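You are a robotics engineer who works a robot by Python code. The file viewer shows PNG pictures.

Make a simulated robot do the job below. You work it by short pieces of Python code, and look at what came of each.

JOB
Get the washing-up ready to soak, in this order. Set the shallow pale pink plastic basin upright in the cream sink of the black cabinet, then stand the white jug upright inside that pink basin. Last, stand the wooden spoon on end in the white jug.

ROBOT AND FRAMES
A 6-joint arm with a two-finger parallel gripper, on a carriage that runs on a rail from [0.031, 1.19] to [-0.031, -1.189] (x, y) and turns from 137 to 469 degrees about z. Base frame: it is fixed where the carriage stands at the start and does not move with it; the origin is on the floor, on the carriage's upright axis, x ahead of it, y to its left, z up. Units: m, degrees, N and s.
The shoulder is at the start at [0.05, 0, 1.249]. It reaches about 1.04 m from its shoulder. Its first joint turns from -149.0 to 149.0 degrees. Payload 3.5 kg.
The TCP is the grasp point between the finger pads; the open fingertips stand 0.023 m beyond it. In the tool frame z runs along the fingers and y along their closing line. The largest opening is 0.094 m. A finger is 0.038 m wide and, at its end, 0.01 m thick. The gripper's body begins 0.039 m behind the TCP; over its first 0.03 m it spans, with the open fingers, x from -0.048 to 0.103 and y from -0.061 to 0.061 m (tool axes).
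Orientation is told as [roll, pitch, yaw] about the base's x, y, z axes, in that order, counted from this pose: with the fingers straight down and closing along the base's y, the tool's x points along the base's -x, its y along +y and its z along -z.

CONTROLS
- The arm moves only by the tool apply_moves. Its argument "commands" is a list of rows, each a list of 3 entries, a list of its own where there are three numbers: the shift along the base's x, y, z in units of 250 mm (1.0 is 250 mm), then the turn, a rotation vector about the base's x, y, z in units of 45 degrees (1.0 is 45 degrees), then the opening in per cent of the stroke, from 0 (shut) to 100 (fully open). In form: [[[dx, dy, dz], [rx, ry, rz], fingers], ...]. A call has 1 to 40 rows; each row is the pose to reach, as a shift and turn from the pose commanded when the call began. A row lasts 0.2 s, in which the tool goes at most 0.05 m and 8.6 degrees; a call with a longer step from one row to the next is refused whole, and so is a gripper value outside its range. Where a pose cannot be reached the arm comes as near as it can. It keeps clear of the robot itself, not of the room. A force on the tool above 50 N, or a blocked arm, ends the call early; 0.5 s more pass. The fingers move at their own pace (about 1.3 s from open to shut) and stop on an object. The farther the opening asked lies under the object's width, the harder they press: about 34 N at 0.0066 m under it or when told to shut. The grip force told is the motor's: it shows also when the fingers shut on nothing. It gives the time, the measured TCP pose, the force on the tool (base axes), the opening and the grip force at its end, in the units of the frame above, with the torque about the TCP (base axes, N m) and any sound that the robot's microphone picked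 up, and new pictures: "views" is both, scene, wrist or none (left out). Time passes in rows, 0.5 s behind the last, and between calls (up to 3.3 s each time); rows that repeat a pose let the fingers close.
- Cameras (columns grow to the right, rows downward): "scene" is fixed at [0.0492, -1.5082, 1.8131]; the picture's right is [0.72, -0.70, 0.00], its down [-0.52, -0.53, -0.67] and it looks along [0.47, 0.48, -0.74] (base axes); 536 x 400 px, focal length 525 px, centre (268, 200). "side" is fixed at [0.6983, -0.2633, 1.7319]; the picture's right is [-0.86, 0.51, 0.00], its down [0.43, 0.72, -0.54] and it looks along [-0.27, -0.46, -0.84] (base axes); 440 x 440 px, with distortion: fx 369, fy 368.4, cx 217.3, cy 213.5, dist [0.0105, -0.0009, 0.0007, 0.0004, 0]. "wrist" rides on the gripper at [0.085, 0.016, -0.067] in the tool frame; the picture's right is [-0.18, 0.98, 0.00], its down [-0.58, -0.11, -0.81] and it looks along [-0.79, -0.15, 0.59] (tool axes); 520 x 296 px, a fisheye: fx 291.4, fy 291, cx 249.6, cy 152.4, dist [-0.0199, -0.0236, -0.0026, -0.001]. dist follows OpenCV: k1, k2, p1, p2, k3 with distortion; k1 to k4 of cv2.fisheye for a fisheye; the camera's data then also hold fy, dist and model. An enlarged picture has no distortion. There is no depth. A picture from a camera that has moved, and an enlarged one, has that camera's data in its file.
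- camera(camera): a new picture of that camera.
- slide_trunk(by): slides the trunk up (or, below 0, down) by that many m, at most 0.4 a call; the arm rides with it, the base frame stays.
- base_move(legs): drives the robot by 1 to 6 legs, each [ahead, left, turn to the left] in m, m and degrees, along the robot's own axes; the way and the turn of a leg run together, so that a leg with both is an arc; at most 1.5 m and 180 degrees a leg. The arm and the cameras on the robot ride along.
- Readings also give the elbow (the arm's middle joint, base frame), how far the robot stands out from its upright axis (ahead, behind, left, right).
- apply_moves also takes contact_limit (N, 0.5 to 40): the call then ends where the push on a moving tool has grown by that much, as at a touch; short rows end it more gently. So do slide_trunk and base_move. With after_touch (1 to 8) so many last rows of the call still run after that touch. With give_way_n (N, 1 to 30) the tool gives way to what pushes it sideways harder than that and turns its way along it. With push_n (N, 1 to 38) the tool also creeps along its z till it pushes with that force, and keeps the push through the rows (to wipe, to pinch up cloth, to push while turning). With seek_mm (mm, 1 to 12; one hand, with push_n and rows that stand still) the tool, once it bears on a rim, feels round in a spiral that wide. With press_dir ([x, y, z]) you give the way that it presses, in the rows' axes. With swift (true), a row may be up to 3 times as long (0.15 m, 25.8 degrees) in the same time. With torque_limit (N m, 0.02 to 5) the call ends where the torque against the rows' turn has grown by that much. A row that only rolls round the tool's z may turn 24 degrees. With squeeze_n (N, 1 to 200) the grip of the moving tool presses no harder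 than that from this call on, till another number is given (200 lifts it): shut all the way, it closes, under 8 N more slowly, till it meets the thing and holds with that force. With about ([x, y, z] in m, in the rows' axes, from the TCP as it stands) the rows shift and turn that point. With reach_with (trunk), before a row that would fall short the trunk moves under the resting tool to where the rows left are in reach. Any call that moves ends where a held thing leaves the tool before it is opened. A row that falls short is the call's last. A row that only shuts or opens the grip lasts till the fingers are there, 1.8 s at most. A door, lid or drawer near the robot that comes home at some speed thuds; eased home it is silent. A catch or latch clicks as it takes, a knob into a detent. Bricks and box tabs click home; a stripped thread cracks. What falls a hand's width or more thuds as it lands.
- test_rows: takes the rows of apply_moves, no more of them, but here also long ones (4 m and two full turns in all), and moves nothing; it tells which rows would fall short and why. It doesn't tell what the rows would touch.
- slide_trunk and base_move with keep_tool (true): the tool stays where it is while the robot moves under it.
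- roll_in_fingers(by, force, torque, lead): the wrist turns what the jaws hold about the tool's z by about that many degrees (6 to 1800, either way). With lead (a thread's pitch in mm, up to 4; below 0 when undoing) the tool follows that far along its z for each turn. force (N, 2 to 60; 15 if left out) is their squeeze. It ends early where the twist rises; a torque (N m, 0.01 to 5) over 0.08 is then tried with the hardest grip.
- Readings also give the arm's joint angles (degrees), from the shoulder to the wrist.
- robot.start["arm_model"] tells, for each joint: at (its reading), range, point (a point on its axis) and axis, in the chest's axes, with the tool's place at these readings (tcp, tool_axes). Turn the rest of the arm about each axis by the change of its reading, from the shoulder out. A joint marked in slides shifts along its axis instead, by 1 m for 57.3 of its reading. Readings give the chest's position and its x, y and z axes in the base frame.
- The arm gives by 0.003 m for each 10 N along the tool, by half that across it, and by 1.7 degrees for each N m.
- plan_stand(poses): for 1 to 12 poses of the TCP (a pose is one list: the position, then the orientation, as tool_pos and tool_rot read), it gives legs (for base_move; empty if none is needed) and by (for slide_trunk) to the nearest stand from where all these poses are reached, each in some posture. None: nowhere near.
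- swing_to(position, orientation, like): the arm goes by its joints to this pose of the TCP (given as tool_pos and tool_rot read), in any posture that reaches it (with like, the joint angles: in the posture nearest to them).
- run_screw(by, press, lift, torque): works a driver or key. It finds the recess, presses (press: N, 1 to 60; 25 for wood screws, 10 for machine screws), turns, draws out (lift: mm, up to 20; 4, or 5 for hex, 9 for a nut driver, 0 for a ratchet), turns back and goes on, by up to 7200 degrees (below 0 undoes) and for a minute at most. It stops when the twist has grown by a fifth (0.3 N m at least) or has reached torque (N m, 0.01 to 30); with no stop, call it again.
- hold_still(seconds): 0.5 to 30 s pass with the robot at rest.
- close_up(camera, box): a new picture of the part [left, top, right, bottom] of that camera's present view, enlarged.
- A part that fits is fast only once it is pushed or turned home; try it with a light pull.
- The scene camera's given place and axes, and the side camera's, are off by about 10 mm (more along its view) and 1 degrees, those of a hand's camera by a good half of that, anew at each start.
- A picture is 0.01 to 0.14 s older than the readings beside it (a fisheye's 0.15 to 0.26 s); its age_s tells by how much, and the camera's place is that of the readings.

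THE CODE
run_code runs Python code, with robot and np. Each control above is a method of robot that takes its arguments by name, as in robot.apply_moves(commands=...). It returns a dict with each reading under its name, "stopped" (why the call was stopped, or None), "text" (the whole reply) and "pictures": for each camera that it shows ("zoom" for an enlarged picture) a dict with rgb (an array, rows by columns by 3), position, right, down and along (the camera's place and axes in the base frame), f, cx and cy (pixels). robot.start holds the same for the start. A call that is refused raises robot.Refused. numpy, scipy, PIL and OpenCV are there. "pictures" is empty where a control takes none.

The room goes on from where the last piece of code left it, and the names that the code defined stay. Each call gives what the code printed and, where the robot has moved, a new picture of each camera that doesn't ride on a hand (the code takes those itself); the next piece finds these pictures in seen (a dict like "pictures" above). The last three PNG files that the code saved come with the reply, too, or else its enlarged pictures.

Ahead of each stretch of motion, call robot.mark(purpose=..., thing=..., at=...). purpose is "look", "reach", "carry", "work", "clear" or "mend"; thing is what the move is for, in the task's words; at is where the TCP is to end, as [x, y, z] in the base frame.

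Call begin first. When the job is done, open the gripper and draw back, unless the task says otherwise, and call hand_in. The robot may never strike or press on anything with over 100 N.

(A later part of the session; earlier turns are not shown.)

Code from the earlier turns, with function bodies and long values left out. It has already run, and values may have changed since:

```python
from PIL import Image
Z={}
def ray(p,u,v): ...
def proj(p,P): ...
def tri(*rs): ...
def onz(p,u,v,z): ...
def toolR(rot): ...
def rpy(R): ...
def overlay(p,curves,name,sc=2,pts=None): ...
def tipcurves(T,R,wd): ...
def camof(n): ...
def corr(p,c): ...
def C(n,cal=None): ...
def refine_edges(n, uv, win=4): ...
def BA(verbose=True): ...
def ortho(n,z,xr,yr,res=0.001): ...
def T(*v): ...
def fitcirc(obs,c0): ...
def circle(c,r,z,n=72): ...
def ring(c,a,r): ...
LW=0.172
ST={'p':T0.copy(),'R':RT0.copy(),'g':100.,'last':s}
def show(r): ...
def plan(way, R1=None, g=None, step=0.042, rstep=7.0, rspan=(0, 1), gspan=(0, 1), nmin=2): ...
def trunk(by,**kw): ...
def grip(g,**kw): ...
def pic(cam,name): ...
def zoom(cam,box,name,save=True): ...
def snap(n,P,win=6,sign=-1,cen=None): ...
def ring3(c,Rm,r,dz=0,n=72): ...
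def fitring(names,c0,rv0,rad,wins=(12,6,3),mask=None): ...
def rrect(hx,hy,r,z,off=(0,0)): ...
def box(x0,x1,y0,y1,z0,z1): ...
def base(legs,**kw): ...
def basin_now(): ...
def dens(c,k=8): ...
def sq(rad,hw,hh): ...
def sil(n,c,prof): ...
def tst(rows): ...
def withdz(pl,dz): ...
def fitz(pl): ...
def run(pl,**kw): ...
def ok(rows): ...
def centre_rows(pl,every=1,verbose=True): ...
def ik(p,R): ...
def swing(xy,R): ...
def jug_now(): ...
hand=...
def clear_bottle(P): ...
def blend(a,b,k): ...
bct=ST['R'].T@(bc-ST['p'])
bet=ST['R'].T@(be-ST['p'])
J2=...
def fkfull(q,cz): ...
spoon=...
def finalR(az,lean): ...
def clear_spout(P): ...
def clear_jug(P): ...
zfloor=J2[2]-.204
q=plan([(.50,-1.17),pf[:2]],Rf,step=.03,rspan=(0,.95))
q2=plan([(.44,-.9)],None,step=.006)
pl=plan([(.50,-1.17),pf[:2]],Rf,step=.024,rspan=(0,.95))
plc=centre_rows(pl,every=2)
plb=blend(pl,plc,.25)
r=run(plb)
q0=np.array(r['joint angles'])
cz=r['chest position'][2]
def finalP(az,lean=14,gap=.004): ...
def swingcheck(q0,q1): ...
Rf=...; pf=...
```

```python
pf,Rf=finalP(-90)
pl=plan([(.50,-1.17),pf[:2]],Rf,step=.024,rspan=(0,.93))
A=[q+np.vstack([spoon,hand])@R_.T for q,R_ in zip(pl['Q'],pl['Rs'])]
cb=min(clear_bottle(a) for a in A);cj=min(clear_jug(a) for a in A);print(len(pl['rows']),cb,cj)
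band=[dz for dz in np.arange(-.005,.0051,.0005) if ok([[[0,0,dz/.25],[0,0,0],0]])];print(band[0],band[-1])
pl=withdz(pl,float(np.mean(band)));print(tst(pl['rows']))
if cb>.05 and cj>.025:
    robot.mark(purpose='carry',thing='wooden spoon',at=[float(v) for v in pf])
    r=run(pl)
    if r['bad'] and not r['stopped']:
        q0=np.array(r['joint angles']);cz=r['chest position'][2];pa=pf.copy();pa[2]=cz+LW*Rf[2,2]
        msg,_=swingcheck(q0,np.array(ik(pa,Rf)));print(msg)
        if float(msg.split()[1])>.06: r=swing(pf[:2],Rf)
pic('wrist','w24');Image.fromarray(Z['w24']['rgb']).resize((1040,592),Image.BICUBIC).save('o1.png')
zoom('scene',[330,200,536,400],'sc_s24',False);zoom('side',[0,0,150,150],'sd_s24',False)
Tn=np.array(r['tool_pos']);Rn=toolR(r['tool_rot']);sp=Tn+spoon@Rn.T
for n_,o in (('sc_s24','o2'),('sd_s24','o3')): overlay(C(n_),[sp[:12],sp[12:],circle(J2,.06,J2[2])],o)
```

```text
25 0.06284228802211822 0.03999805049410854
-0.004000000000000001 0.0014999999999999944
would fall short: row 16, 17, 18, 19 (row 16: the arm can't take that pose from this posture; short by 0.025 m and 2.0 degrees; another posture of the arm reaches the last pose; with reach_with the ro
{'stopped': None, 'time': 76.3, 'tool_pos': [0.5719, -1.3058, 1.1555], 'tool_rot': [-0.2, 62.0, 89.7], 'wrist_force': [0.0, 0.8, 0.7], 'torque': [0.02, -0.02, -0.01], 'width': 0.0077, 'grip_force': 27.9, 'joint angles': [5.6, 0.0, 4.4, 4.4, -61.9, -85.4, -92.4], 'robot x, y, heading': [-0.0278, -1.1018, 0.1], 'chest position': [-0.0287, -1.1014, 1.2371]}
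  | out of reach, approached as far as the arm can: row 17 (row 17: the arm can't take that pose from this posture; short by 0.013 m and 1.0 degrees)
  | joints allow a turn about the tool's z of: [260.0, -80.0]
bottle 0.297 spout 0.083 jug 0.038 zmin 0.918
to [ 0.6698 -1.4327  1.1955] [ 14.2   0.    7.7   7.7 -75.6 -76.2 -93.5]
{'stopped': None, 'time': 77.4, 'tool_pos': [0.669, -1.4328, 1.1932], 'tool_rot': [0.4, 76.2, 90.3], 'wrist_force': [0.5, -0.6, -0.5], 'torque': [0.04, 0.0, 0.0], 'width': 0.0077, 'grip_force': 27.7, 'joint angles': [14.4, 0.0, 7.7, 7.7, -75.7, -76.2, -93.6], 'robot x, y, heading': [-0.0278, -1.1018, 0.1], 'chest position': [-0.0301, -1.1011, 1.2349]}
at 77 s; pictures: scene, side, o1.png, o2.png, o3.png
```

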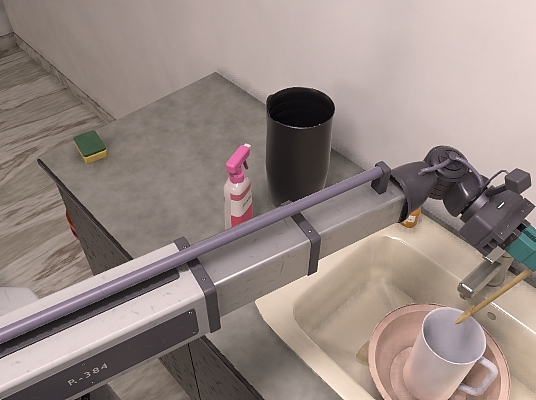

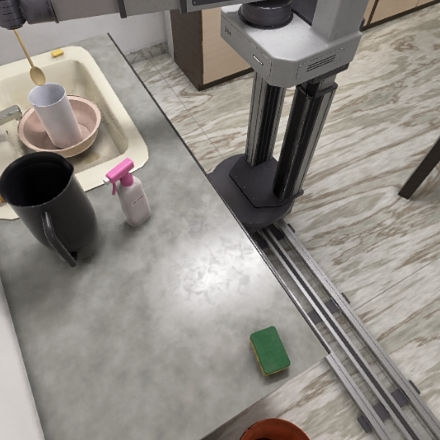

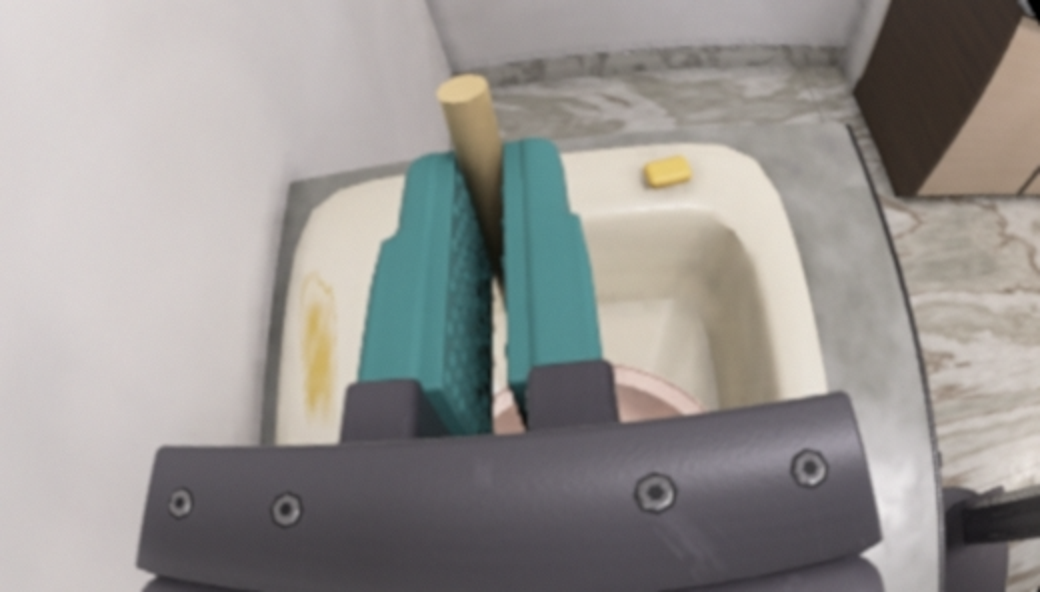

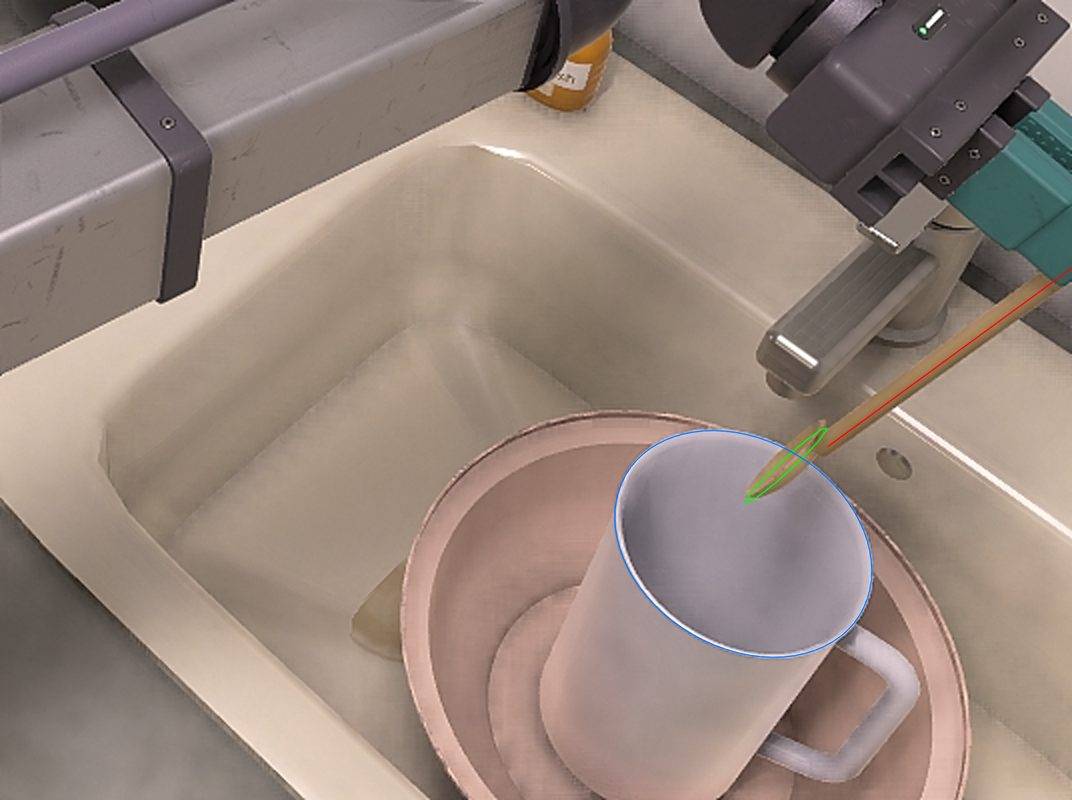

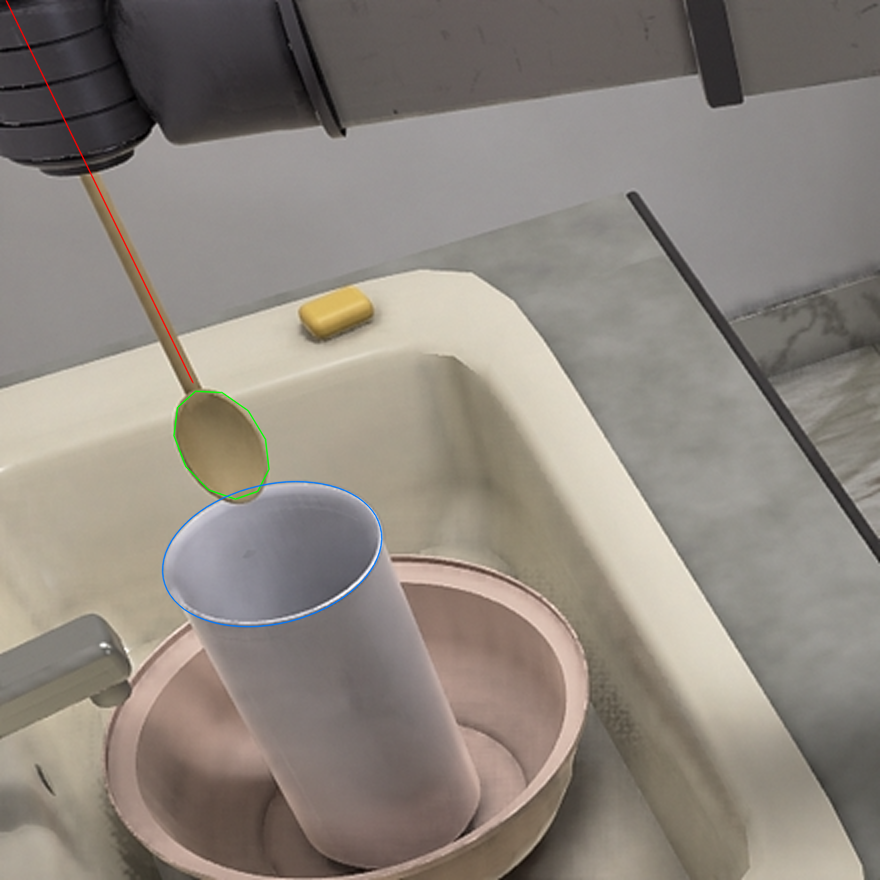

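```python
r=trunk(-.222)
if not r['stopped']: r=trunk(-.028,contact_limit=2)
Tn=np.array(r['tool_pos']);Rn=toolR(r['tool_rot']);sp=Tn+spoon@Rn.T;print('bowl end',Tn+Rn@bet)
pic('wrist','w25');Image.fromarray(Z['w25']['rgb']).resize((1040,592),Image.BICUBIC).save('o1.png')
zoom('scene',[330,200,536,400],'sc_s25',False);zoom('side',[0,20,150,170],'sd_s25',False)
for n_,o in (('sc_s25','o2'),('sd_s25','o3')): overlay(C(n_),[sp[:12],sp[12:],circle(J2,.06,J2[2])],o)
```

```text
{'stopped': None, 'time': 80.2, 'tool_pos': [0.6689, -1.4337, 0.9712], 'tool_rot': [0.2, 76.3, 90.3], 'wrist_force': [0.7, -0.2, -0.3], 'torque': [0.01, 0.01, -0.02], 'width': 0.0077, 'grip_force': 27.2, 'joint angles': [14.5, 0.0, 7.7, 7.7, -75.9, -76.0, -93.5], 'robot x, y, heading': [-0.0278, -1.1018, 0.1], 'chest position': [-0.0275, -1.1016, 1.0125]}
{'stopped': 'the force on the tool changed by as much as was asked; the commanded pose is now the measured one', 'time': 82.3, 'tool_pos': [0.6689, -1.4326, 0.952], 'tool_rot': [0.0, 76.4, 90.1], 'wrist_force': [-0.8, 0.3, 0.2], 'torque': [0.03, 0.0, 0.04], 'width': 0.0077, 'grip_force': 27.2, 'joint angles': [14.5, 0.0, 7.7, 7.7, -75.9, -76.0, -93.5], 'robot x, y, heading': [-0.0278, -1.1018, 0.1], 'chest position': [-0.0281, -1.1011, 0.9932]}
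  | stopped: the force on the tool changed by as much as was asked; the commanded pose is now the measured one
bowl end [ 0.6693 -1.3862  0.6925]
at 82 s; pictures: scene, side, o1.png, o2.png, o3.png
```

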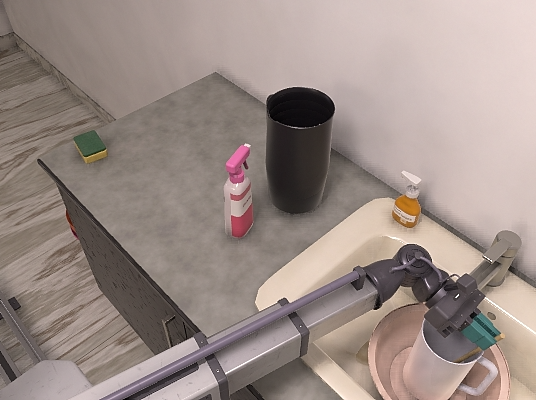

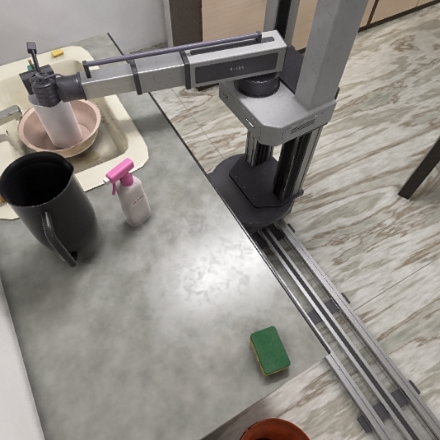

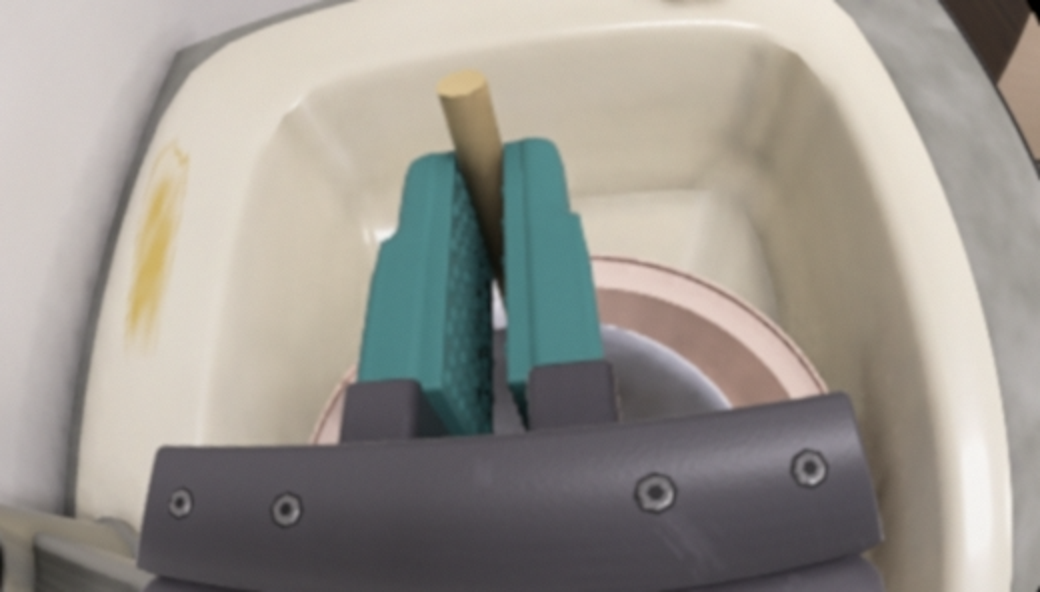

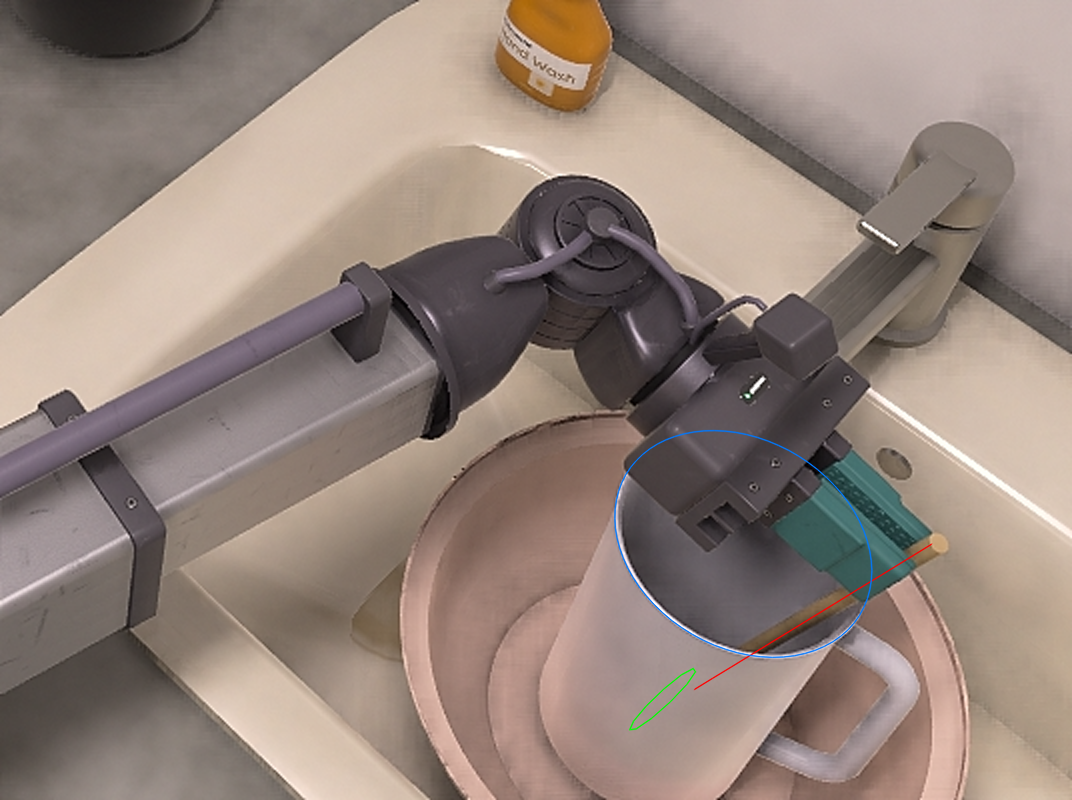

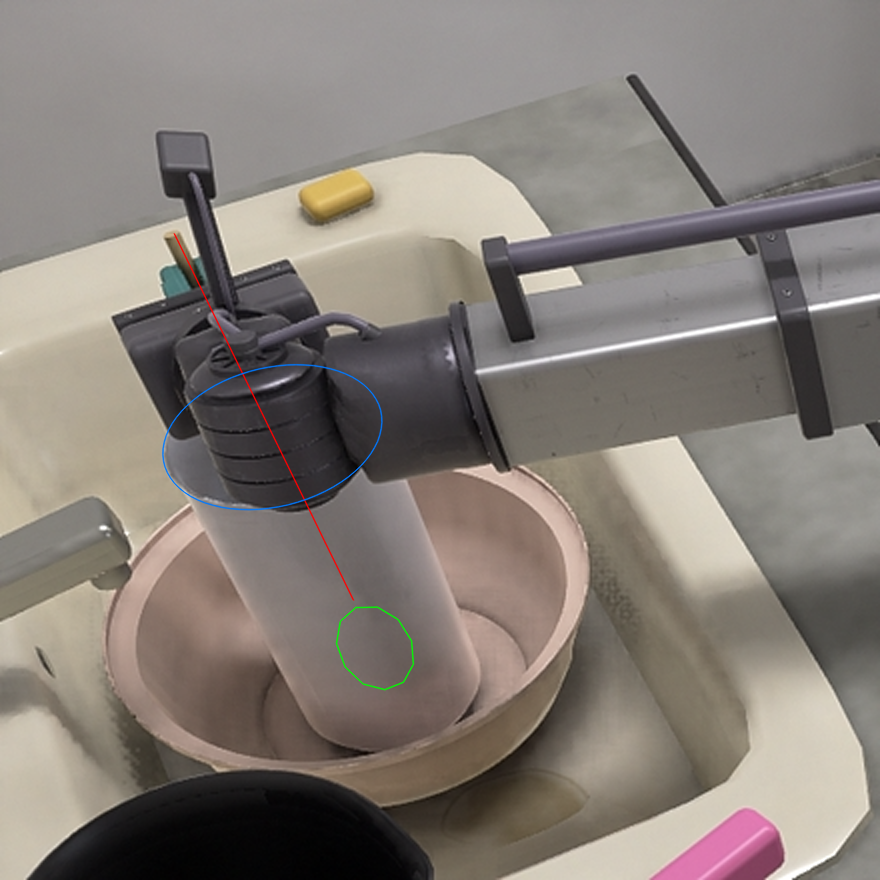

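```python
robot.mark(purpose='clear',thing='wooden spoon',at=[.669,-1.433,1.15])
r=grip(90)
pic('wrist','w26');Image.fromarray(Z['w26']['rgb']).resize((1040,592),Image.BICUBIC).save('o1.png')
zoom('scene',[330,200,536,400],'sc_s26');zoom('side',[0,20,150,170],'sd_s26')
```

```text
{'stopped': None, 'time': 83.7, 'tool_pos': [0.6692, -1.433, 0.9518], 'tool_rot': [0.1, 76.3, 90.3], 'wrist_force': [-0.1, -0.9, 0.1], 'torque': [-0.02, -0.03, -0.01], 'width': 0.0843, 'grip_force': 0.0, 'joint angles': [14.5, 0.0, 7.7, 7.7, -75.8, -76.0, -93.5], 'robot x, y, heading': [-0.0278, -1.1018, 0.1], 'chest position': [-0.028, -1.1011, 0.9932]}
  | mean force: [-0.19, 0.21, -0.07]
  | joints allow a turn about the tool's z of: [260.0, -70.0]
at 84 s; pictures: scene, side, o1.png, sc_s26.png, sd_s26.png
```

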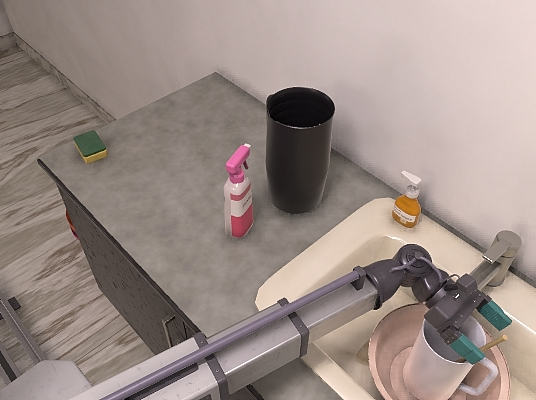

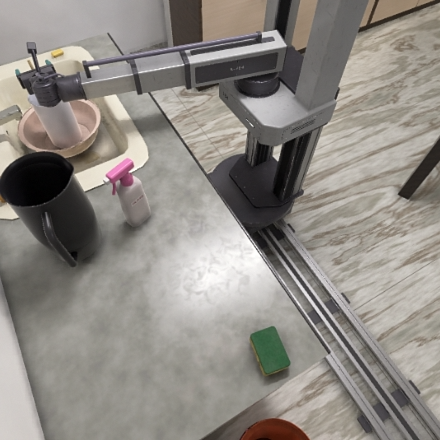

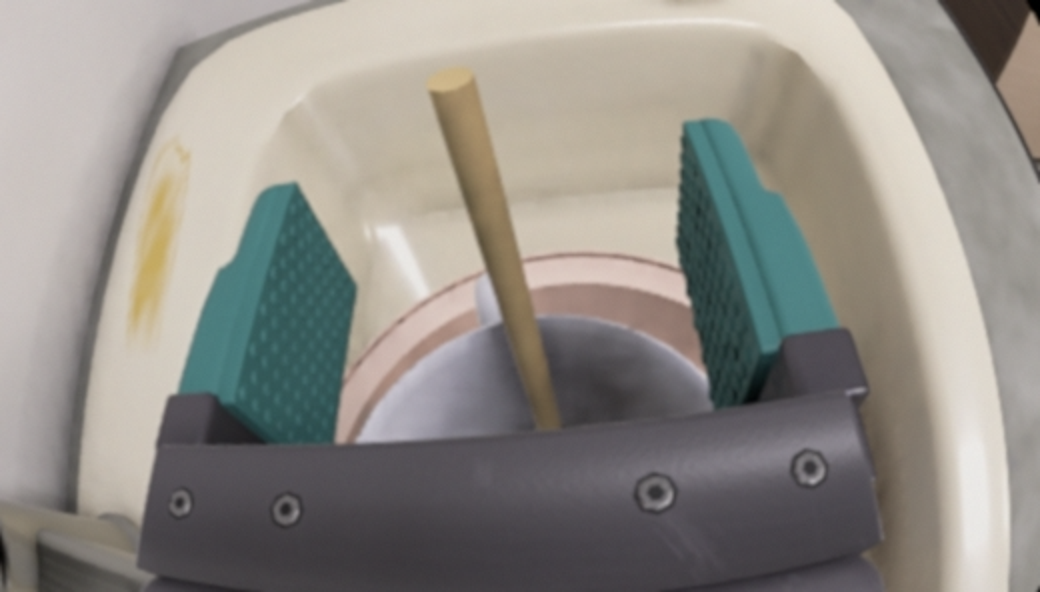

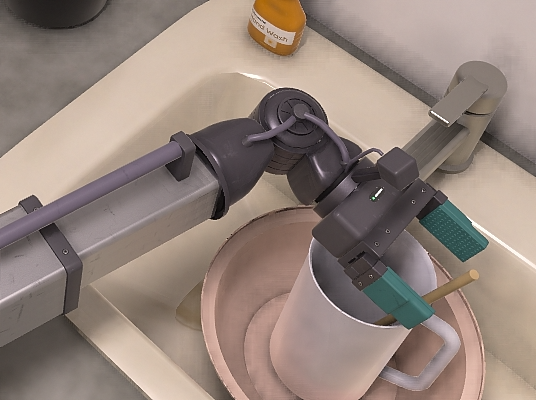

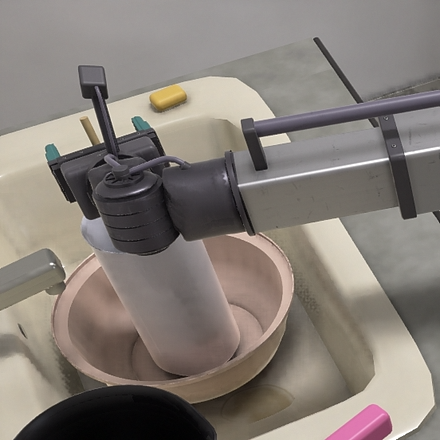

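```python
robot.mark(purpose='clear',thing='wooden spoon',at=[.669,-1.433,1.202])
r=trunk(.25)
zoom('scene',[330,240,536,400],'sc_s27');zoom('side',[0,45,120,165],'sd_s27')
pic('side','side27');pic('scene','scene27')
Image.fromarray(np.hstack([Z['side']['rgb'],Z['side27']['rgb']])).save('o1.png')
```

```text
{'stopped': None, 'time': 86.9, 'tool_pos': [0.6689, -1.4317, 1.2021], 'tool_rot': [0.2, 76.2, 90.3], 'wrist_force': [-1.0, 0.0, 0.4], 'torque': [-0.01, -0.04, -0.01], 'width': 0.0843, 'grip_force': 0.1, 'joint angles': [14.5, 0.0, 7.7, 7.7, -75.8, -76.0, -93.5], 'robot x, y, heading': [-0.0278, -1.1018, 0.1], 'chest position': [-0.0284, -1.1008, 1.2438]}
at 87 s; pictures: scene, side, sc_s27.png, sd_s27.png, o1.png
```

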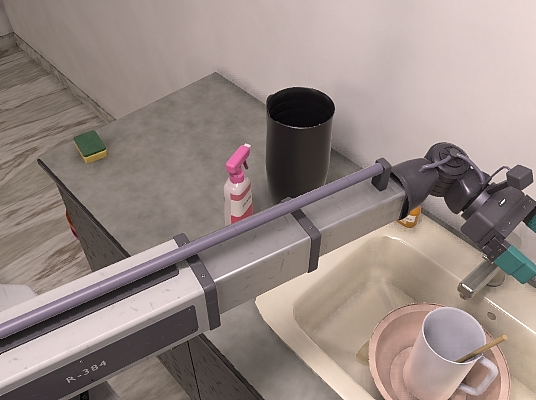

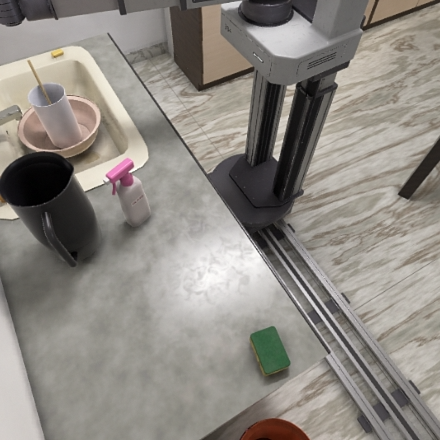

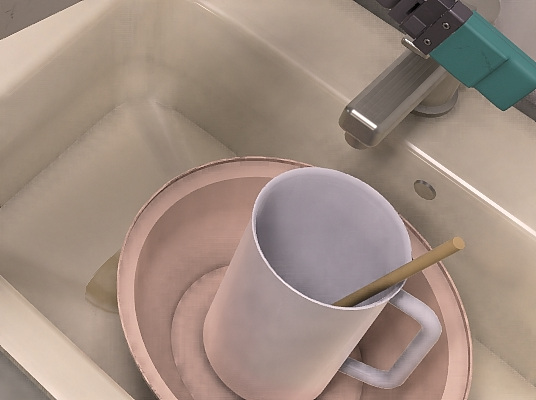

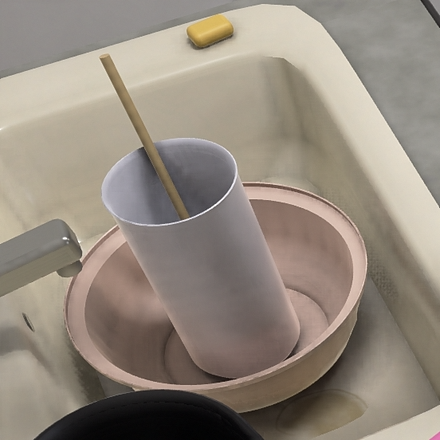

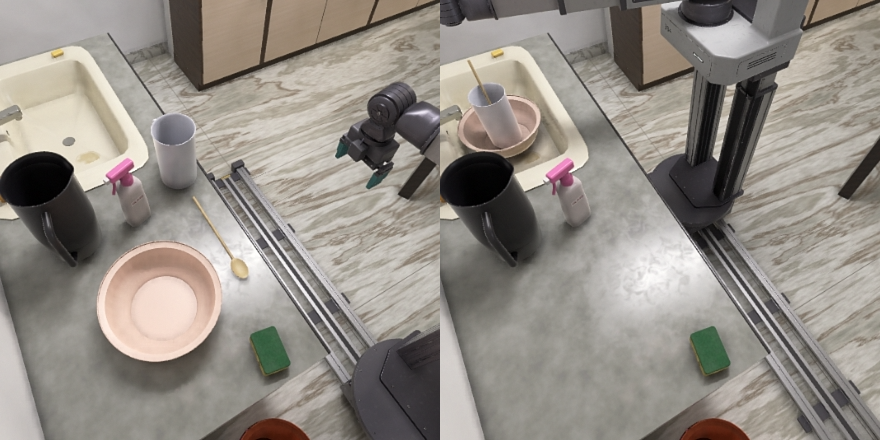

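```python
tip,e=T(('sc_s27',458.5,243),('sd_s27',105,57));print('handle tip',tip,e,'in the picture at release',proj(C('sc_s26'),tip))
print('lean deg',np.degrees(np.arccos(min(1,(tip[2]-.692)/.297))),np.degrees(np.arctan2(np.hypot(tip[0]-.669,tip[1]+1.386),tip[2]-.692)))
Tn=np.array(r['tool_pos']);print('hand to spoon',np.linalg.norm(Tn+hand@toolR(r['tool_rot']).T-tip,axis=1).min())
```

```text
handle tip [ 0.6735 -1.4657  0.9749] [0.0014 0.0014] in the picture at release [[472.5337 275.2424]]
lean deg 17.754808589673594 15.763092029896463
hand to spoon 0.20618472854767186
at 87 s; pictures: none, as the robot has not moved
```

Request:
hand_in()

```text
Handed in.
```

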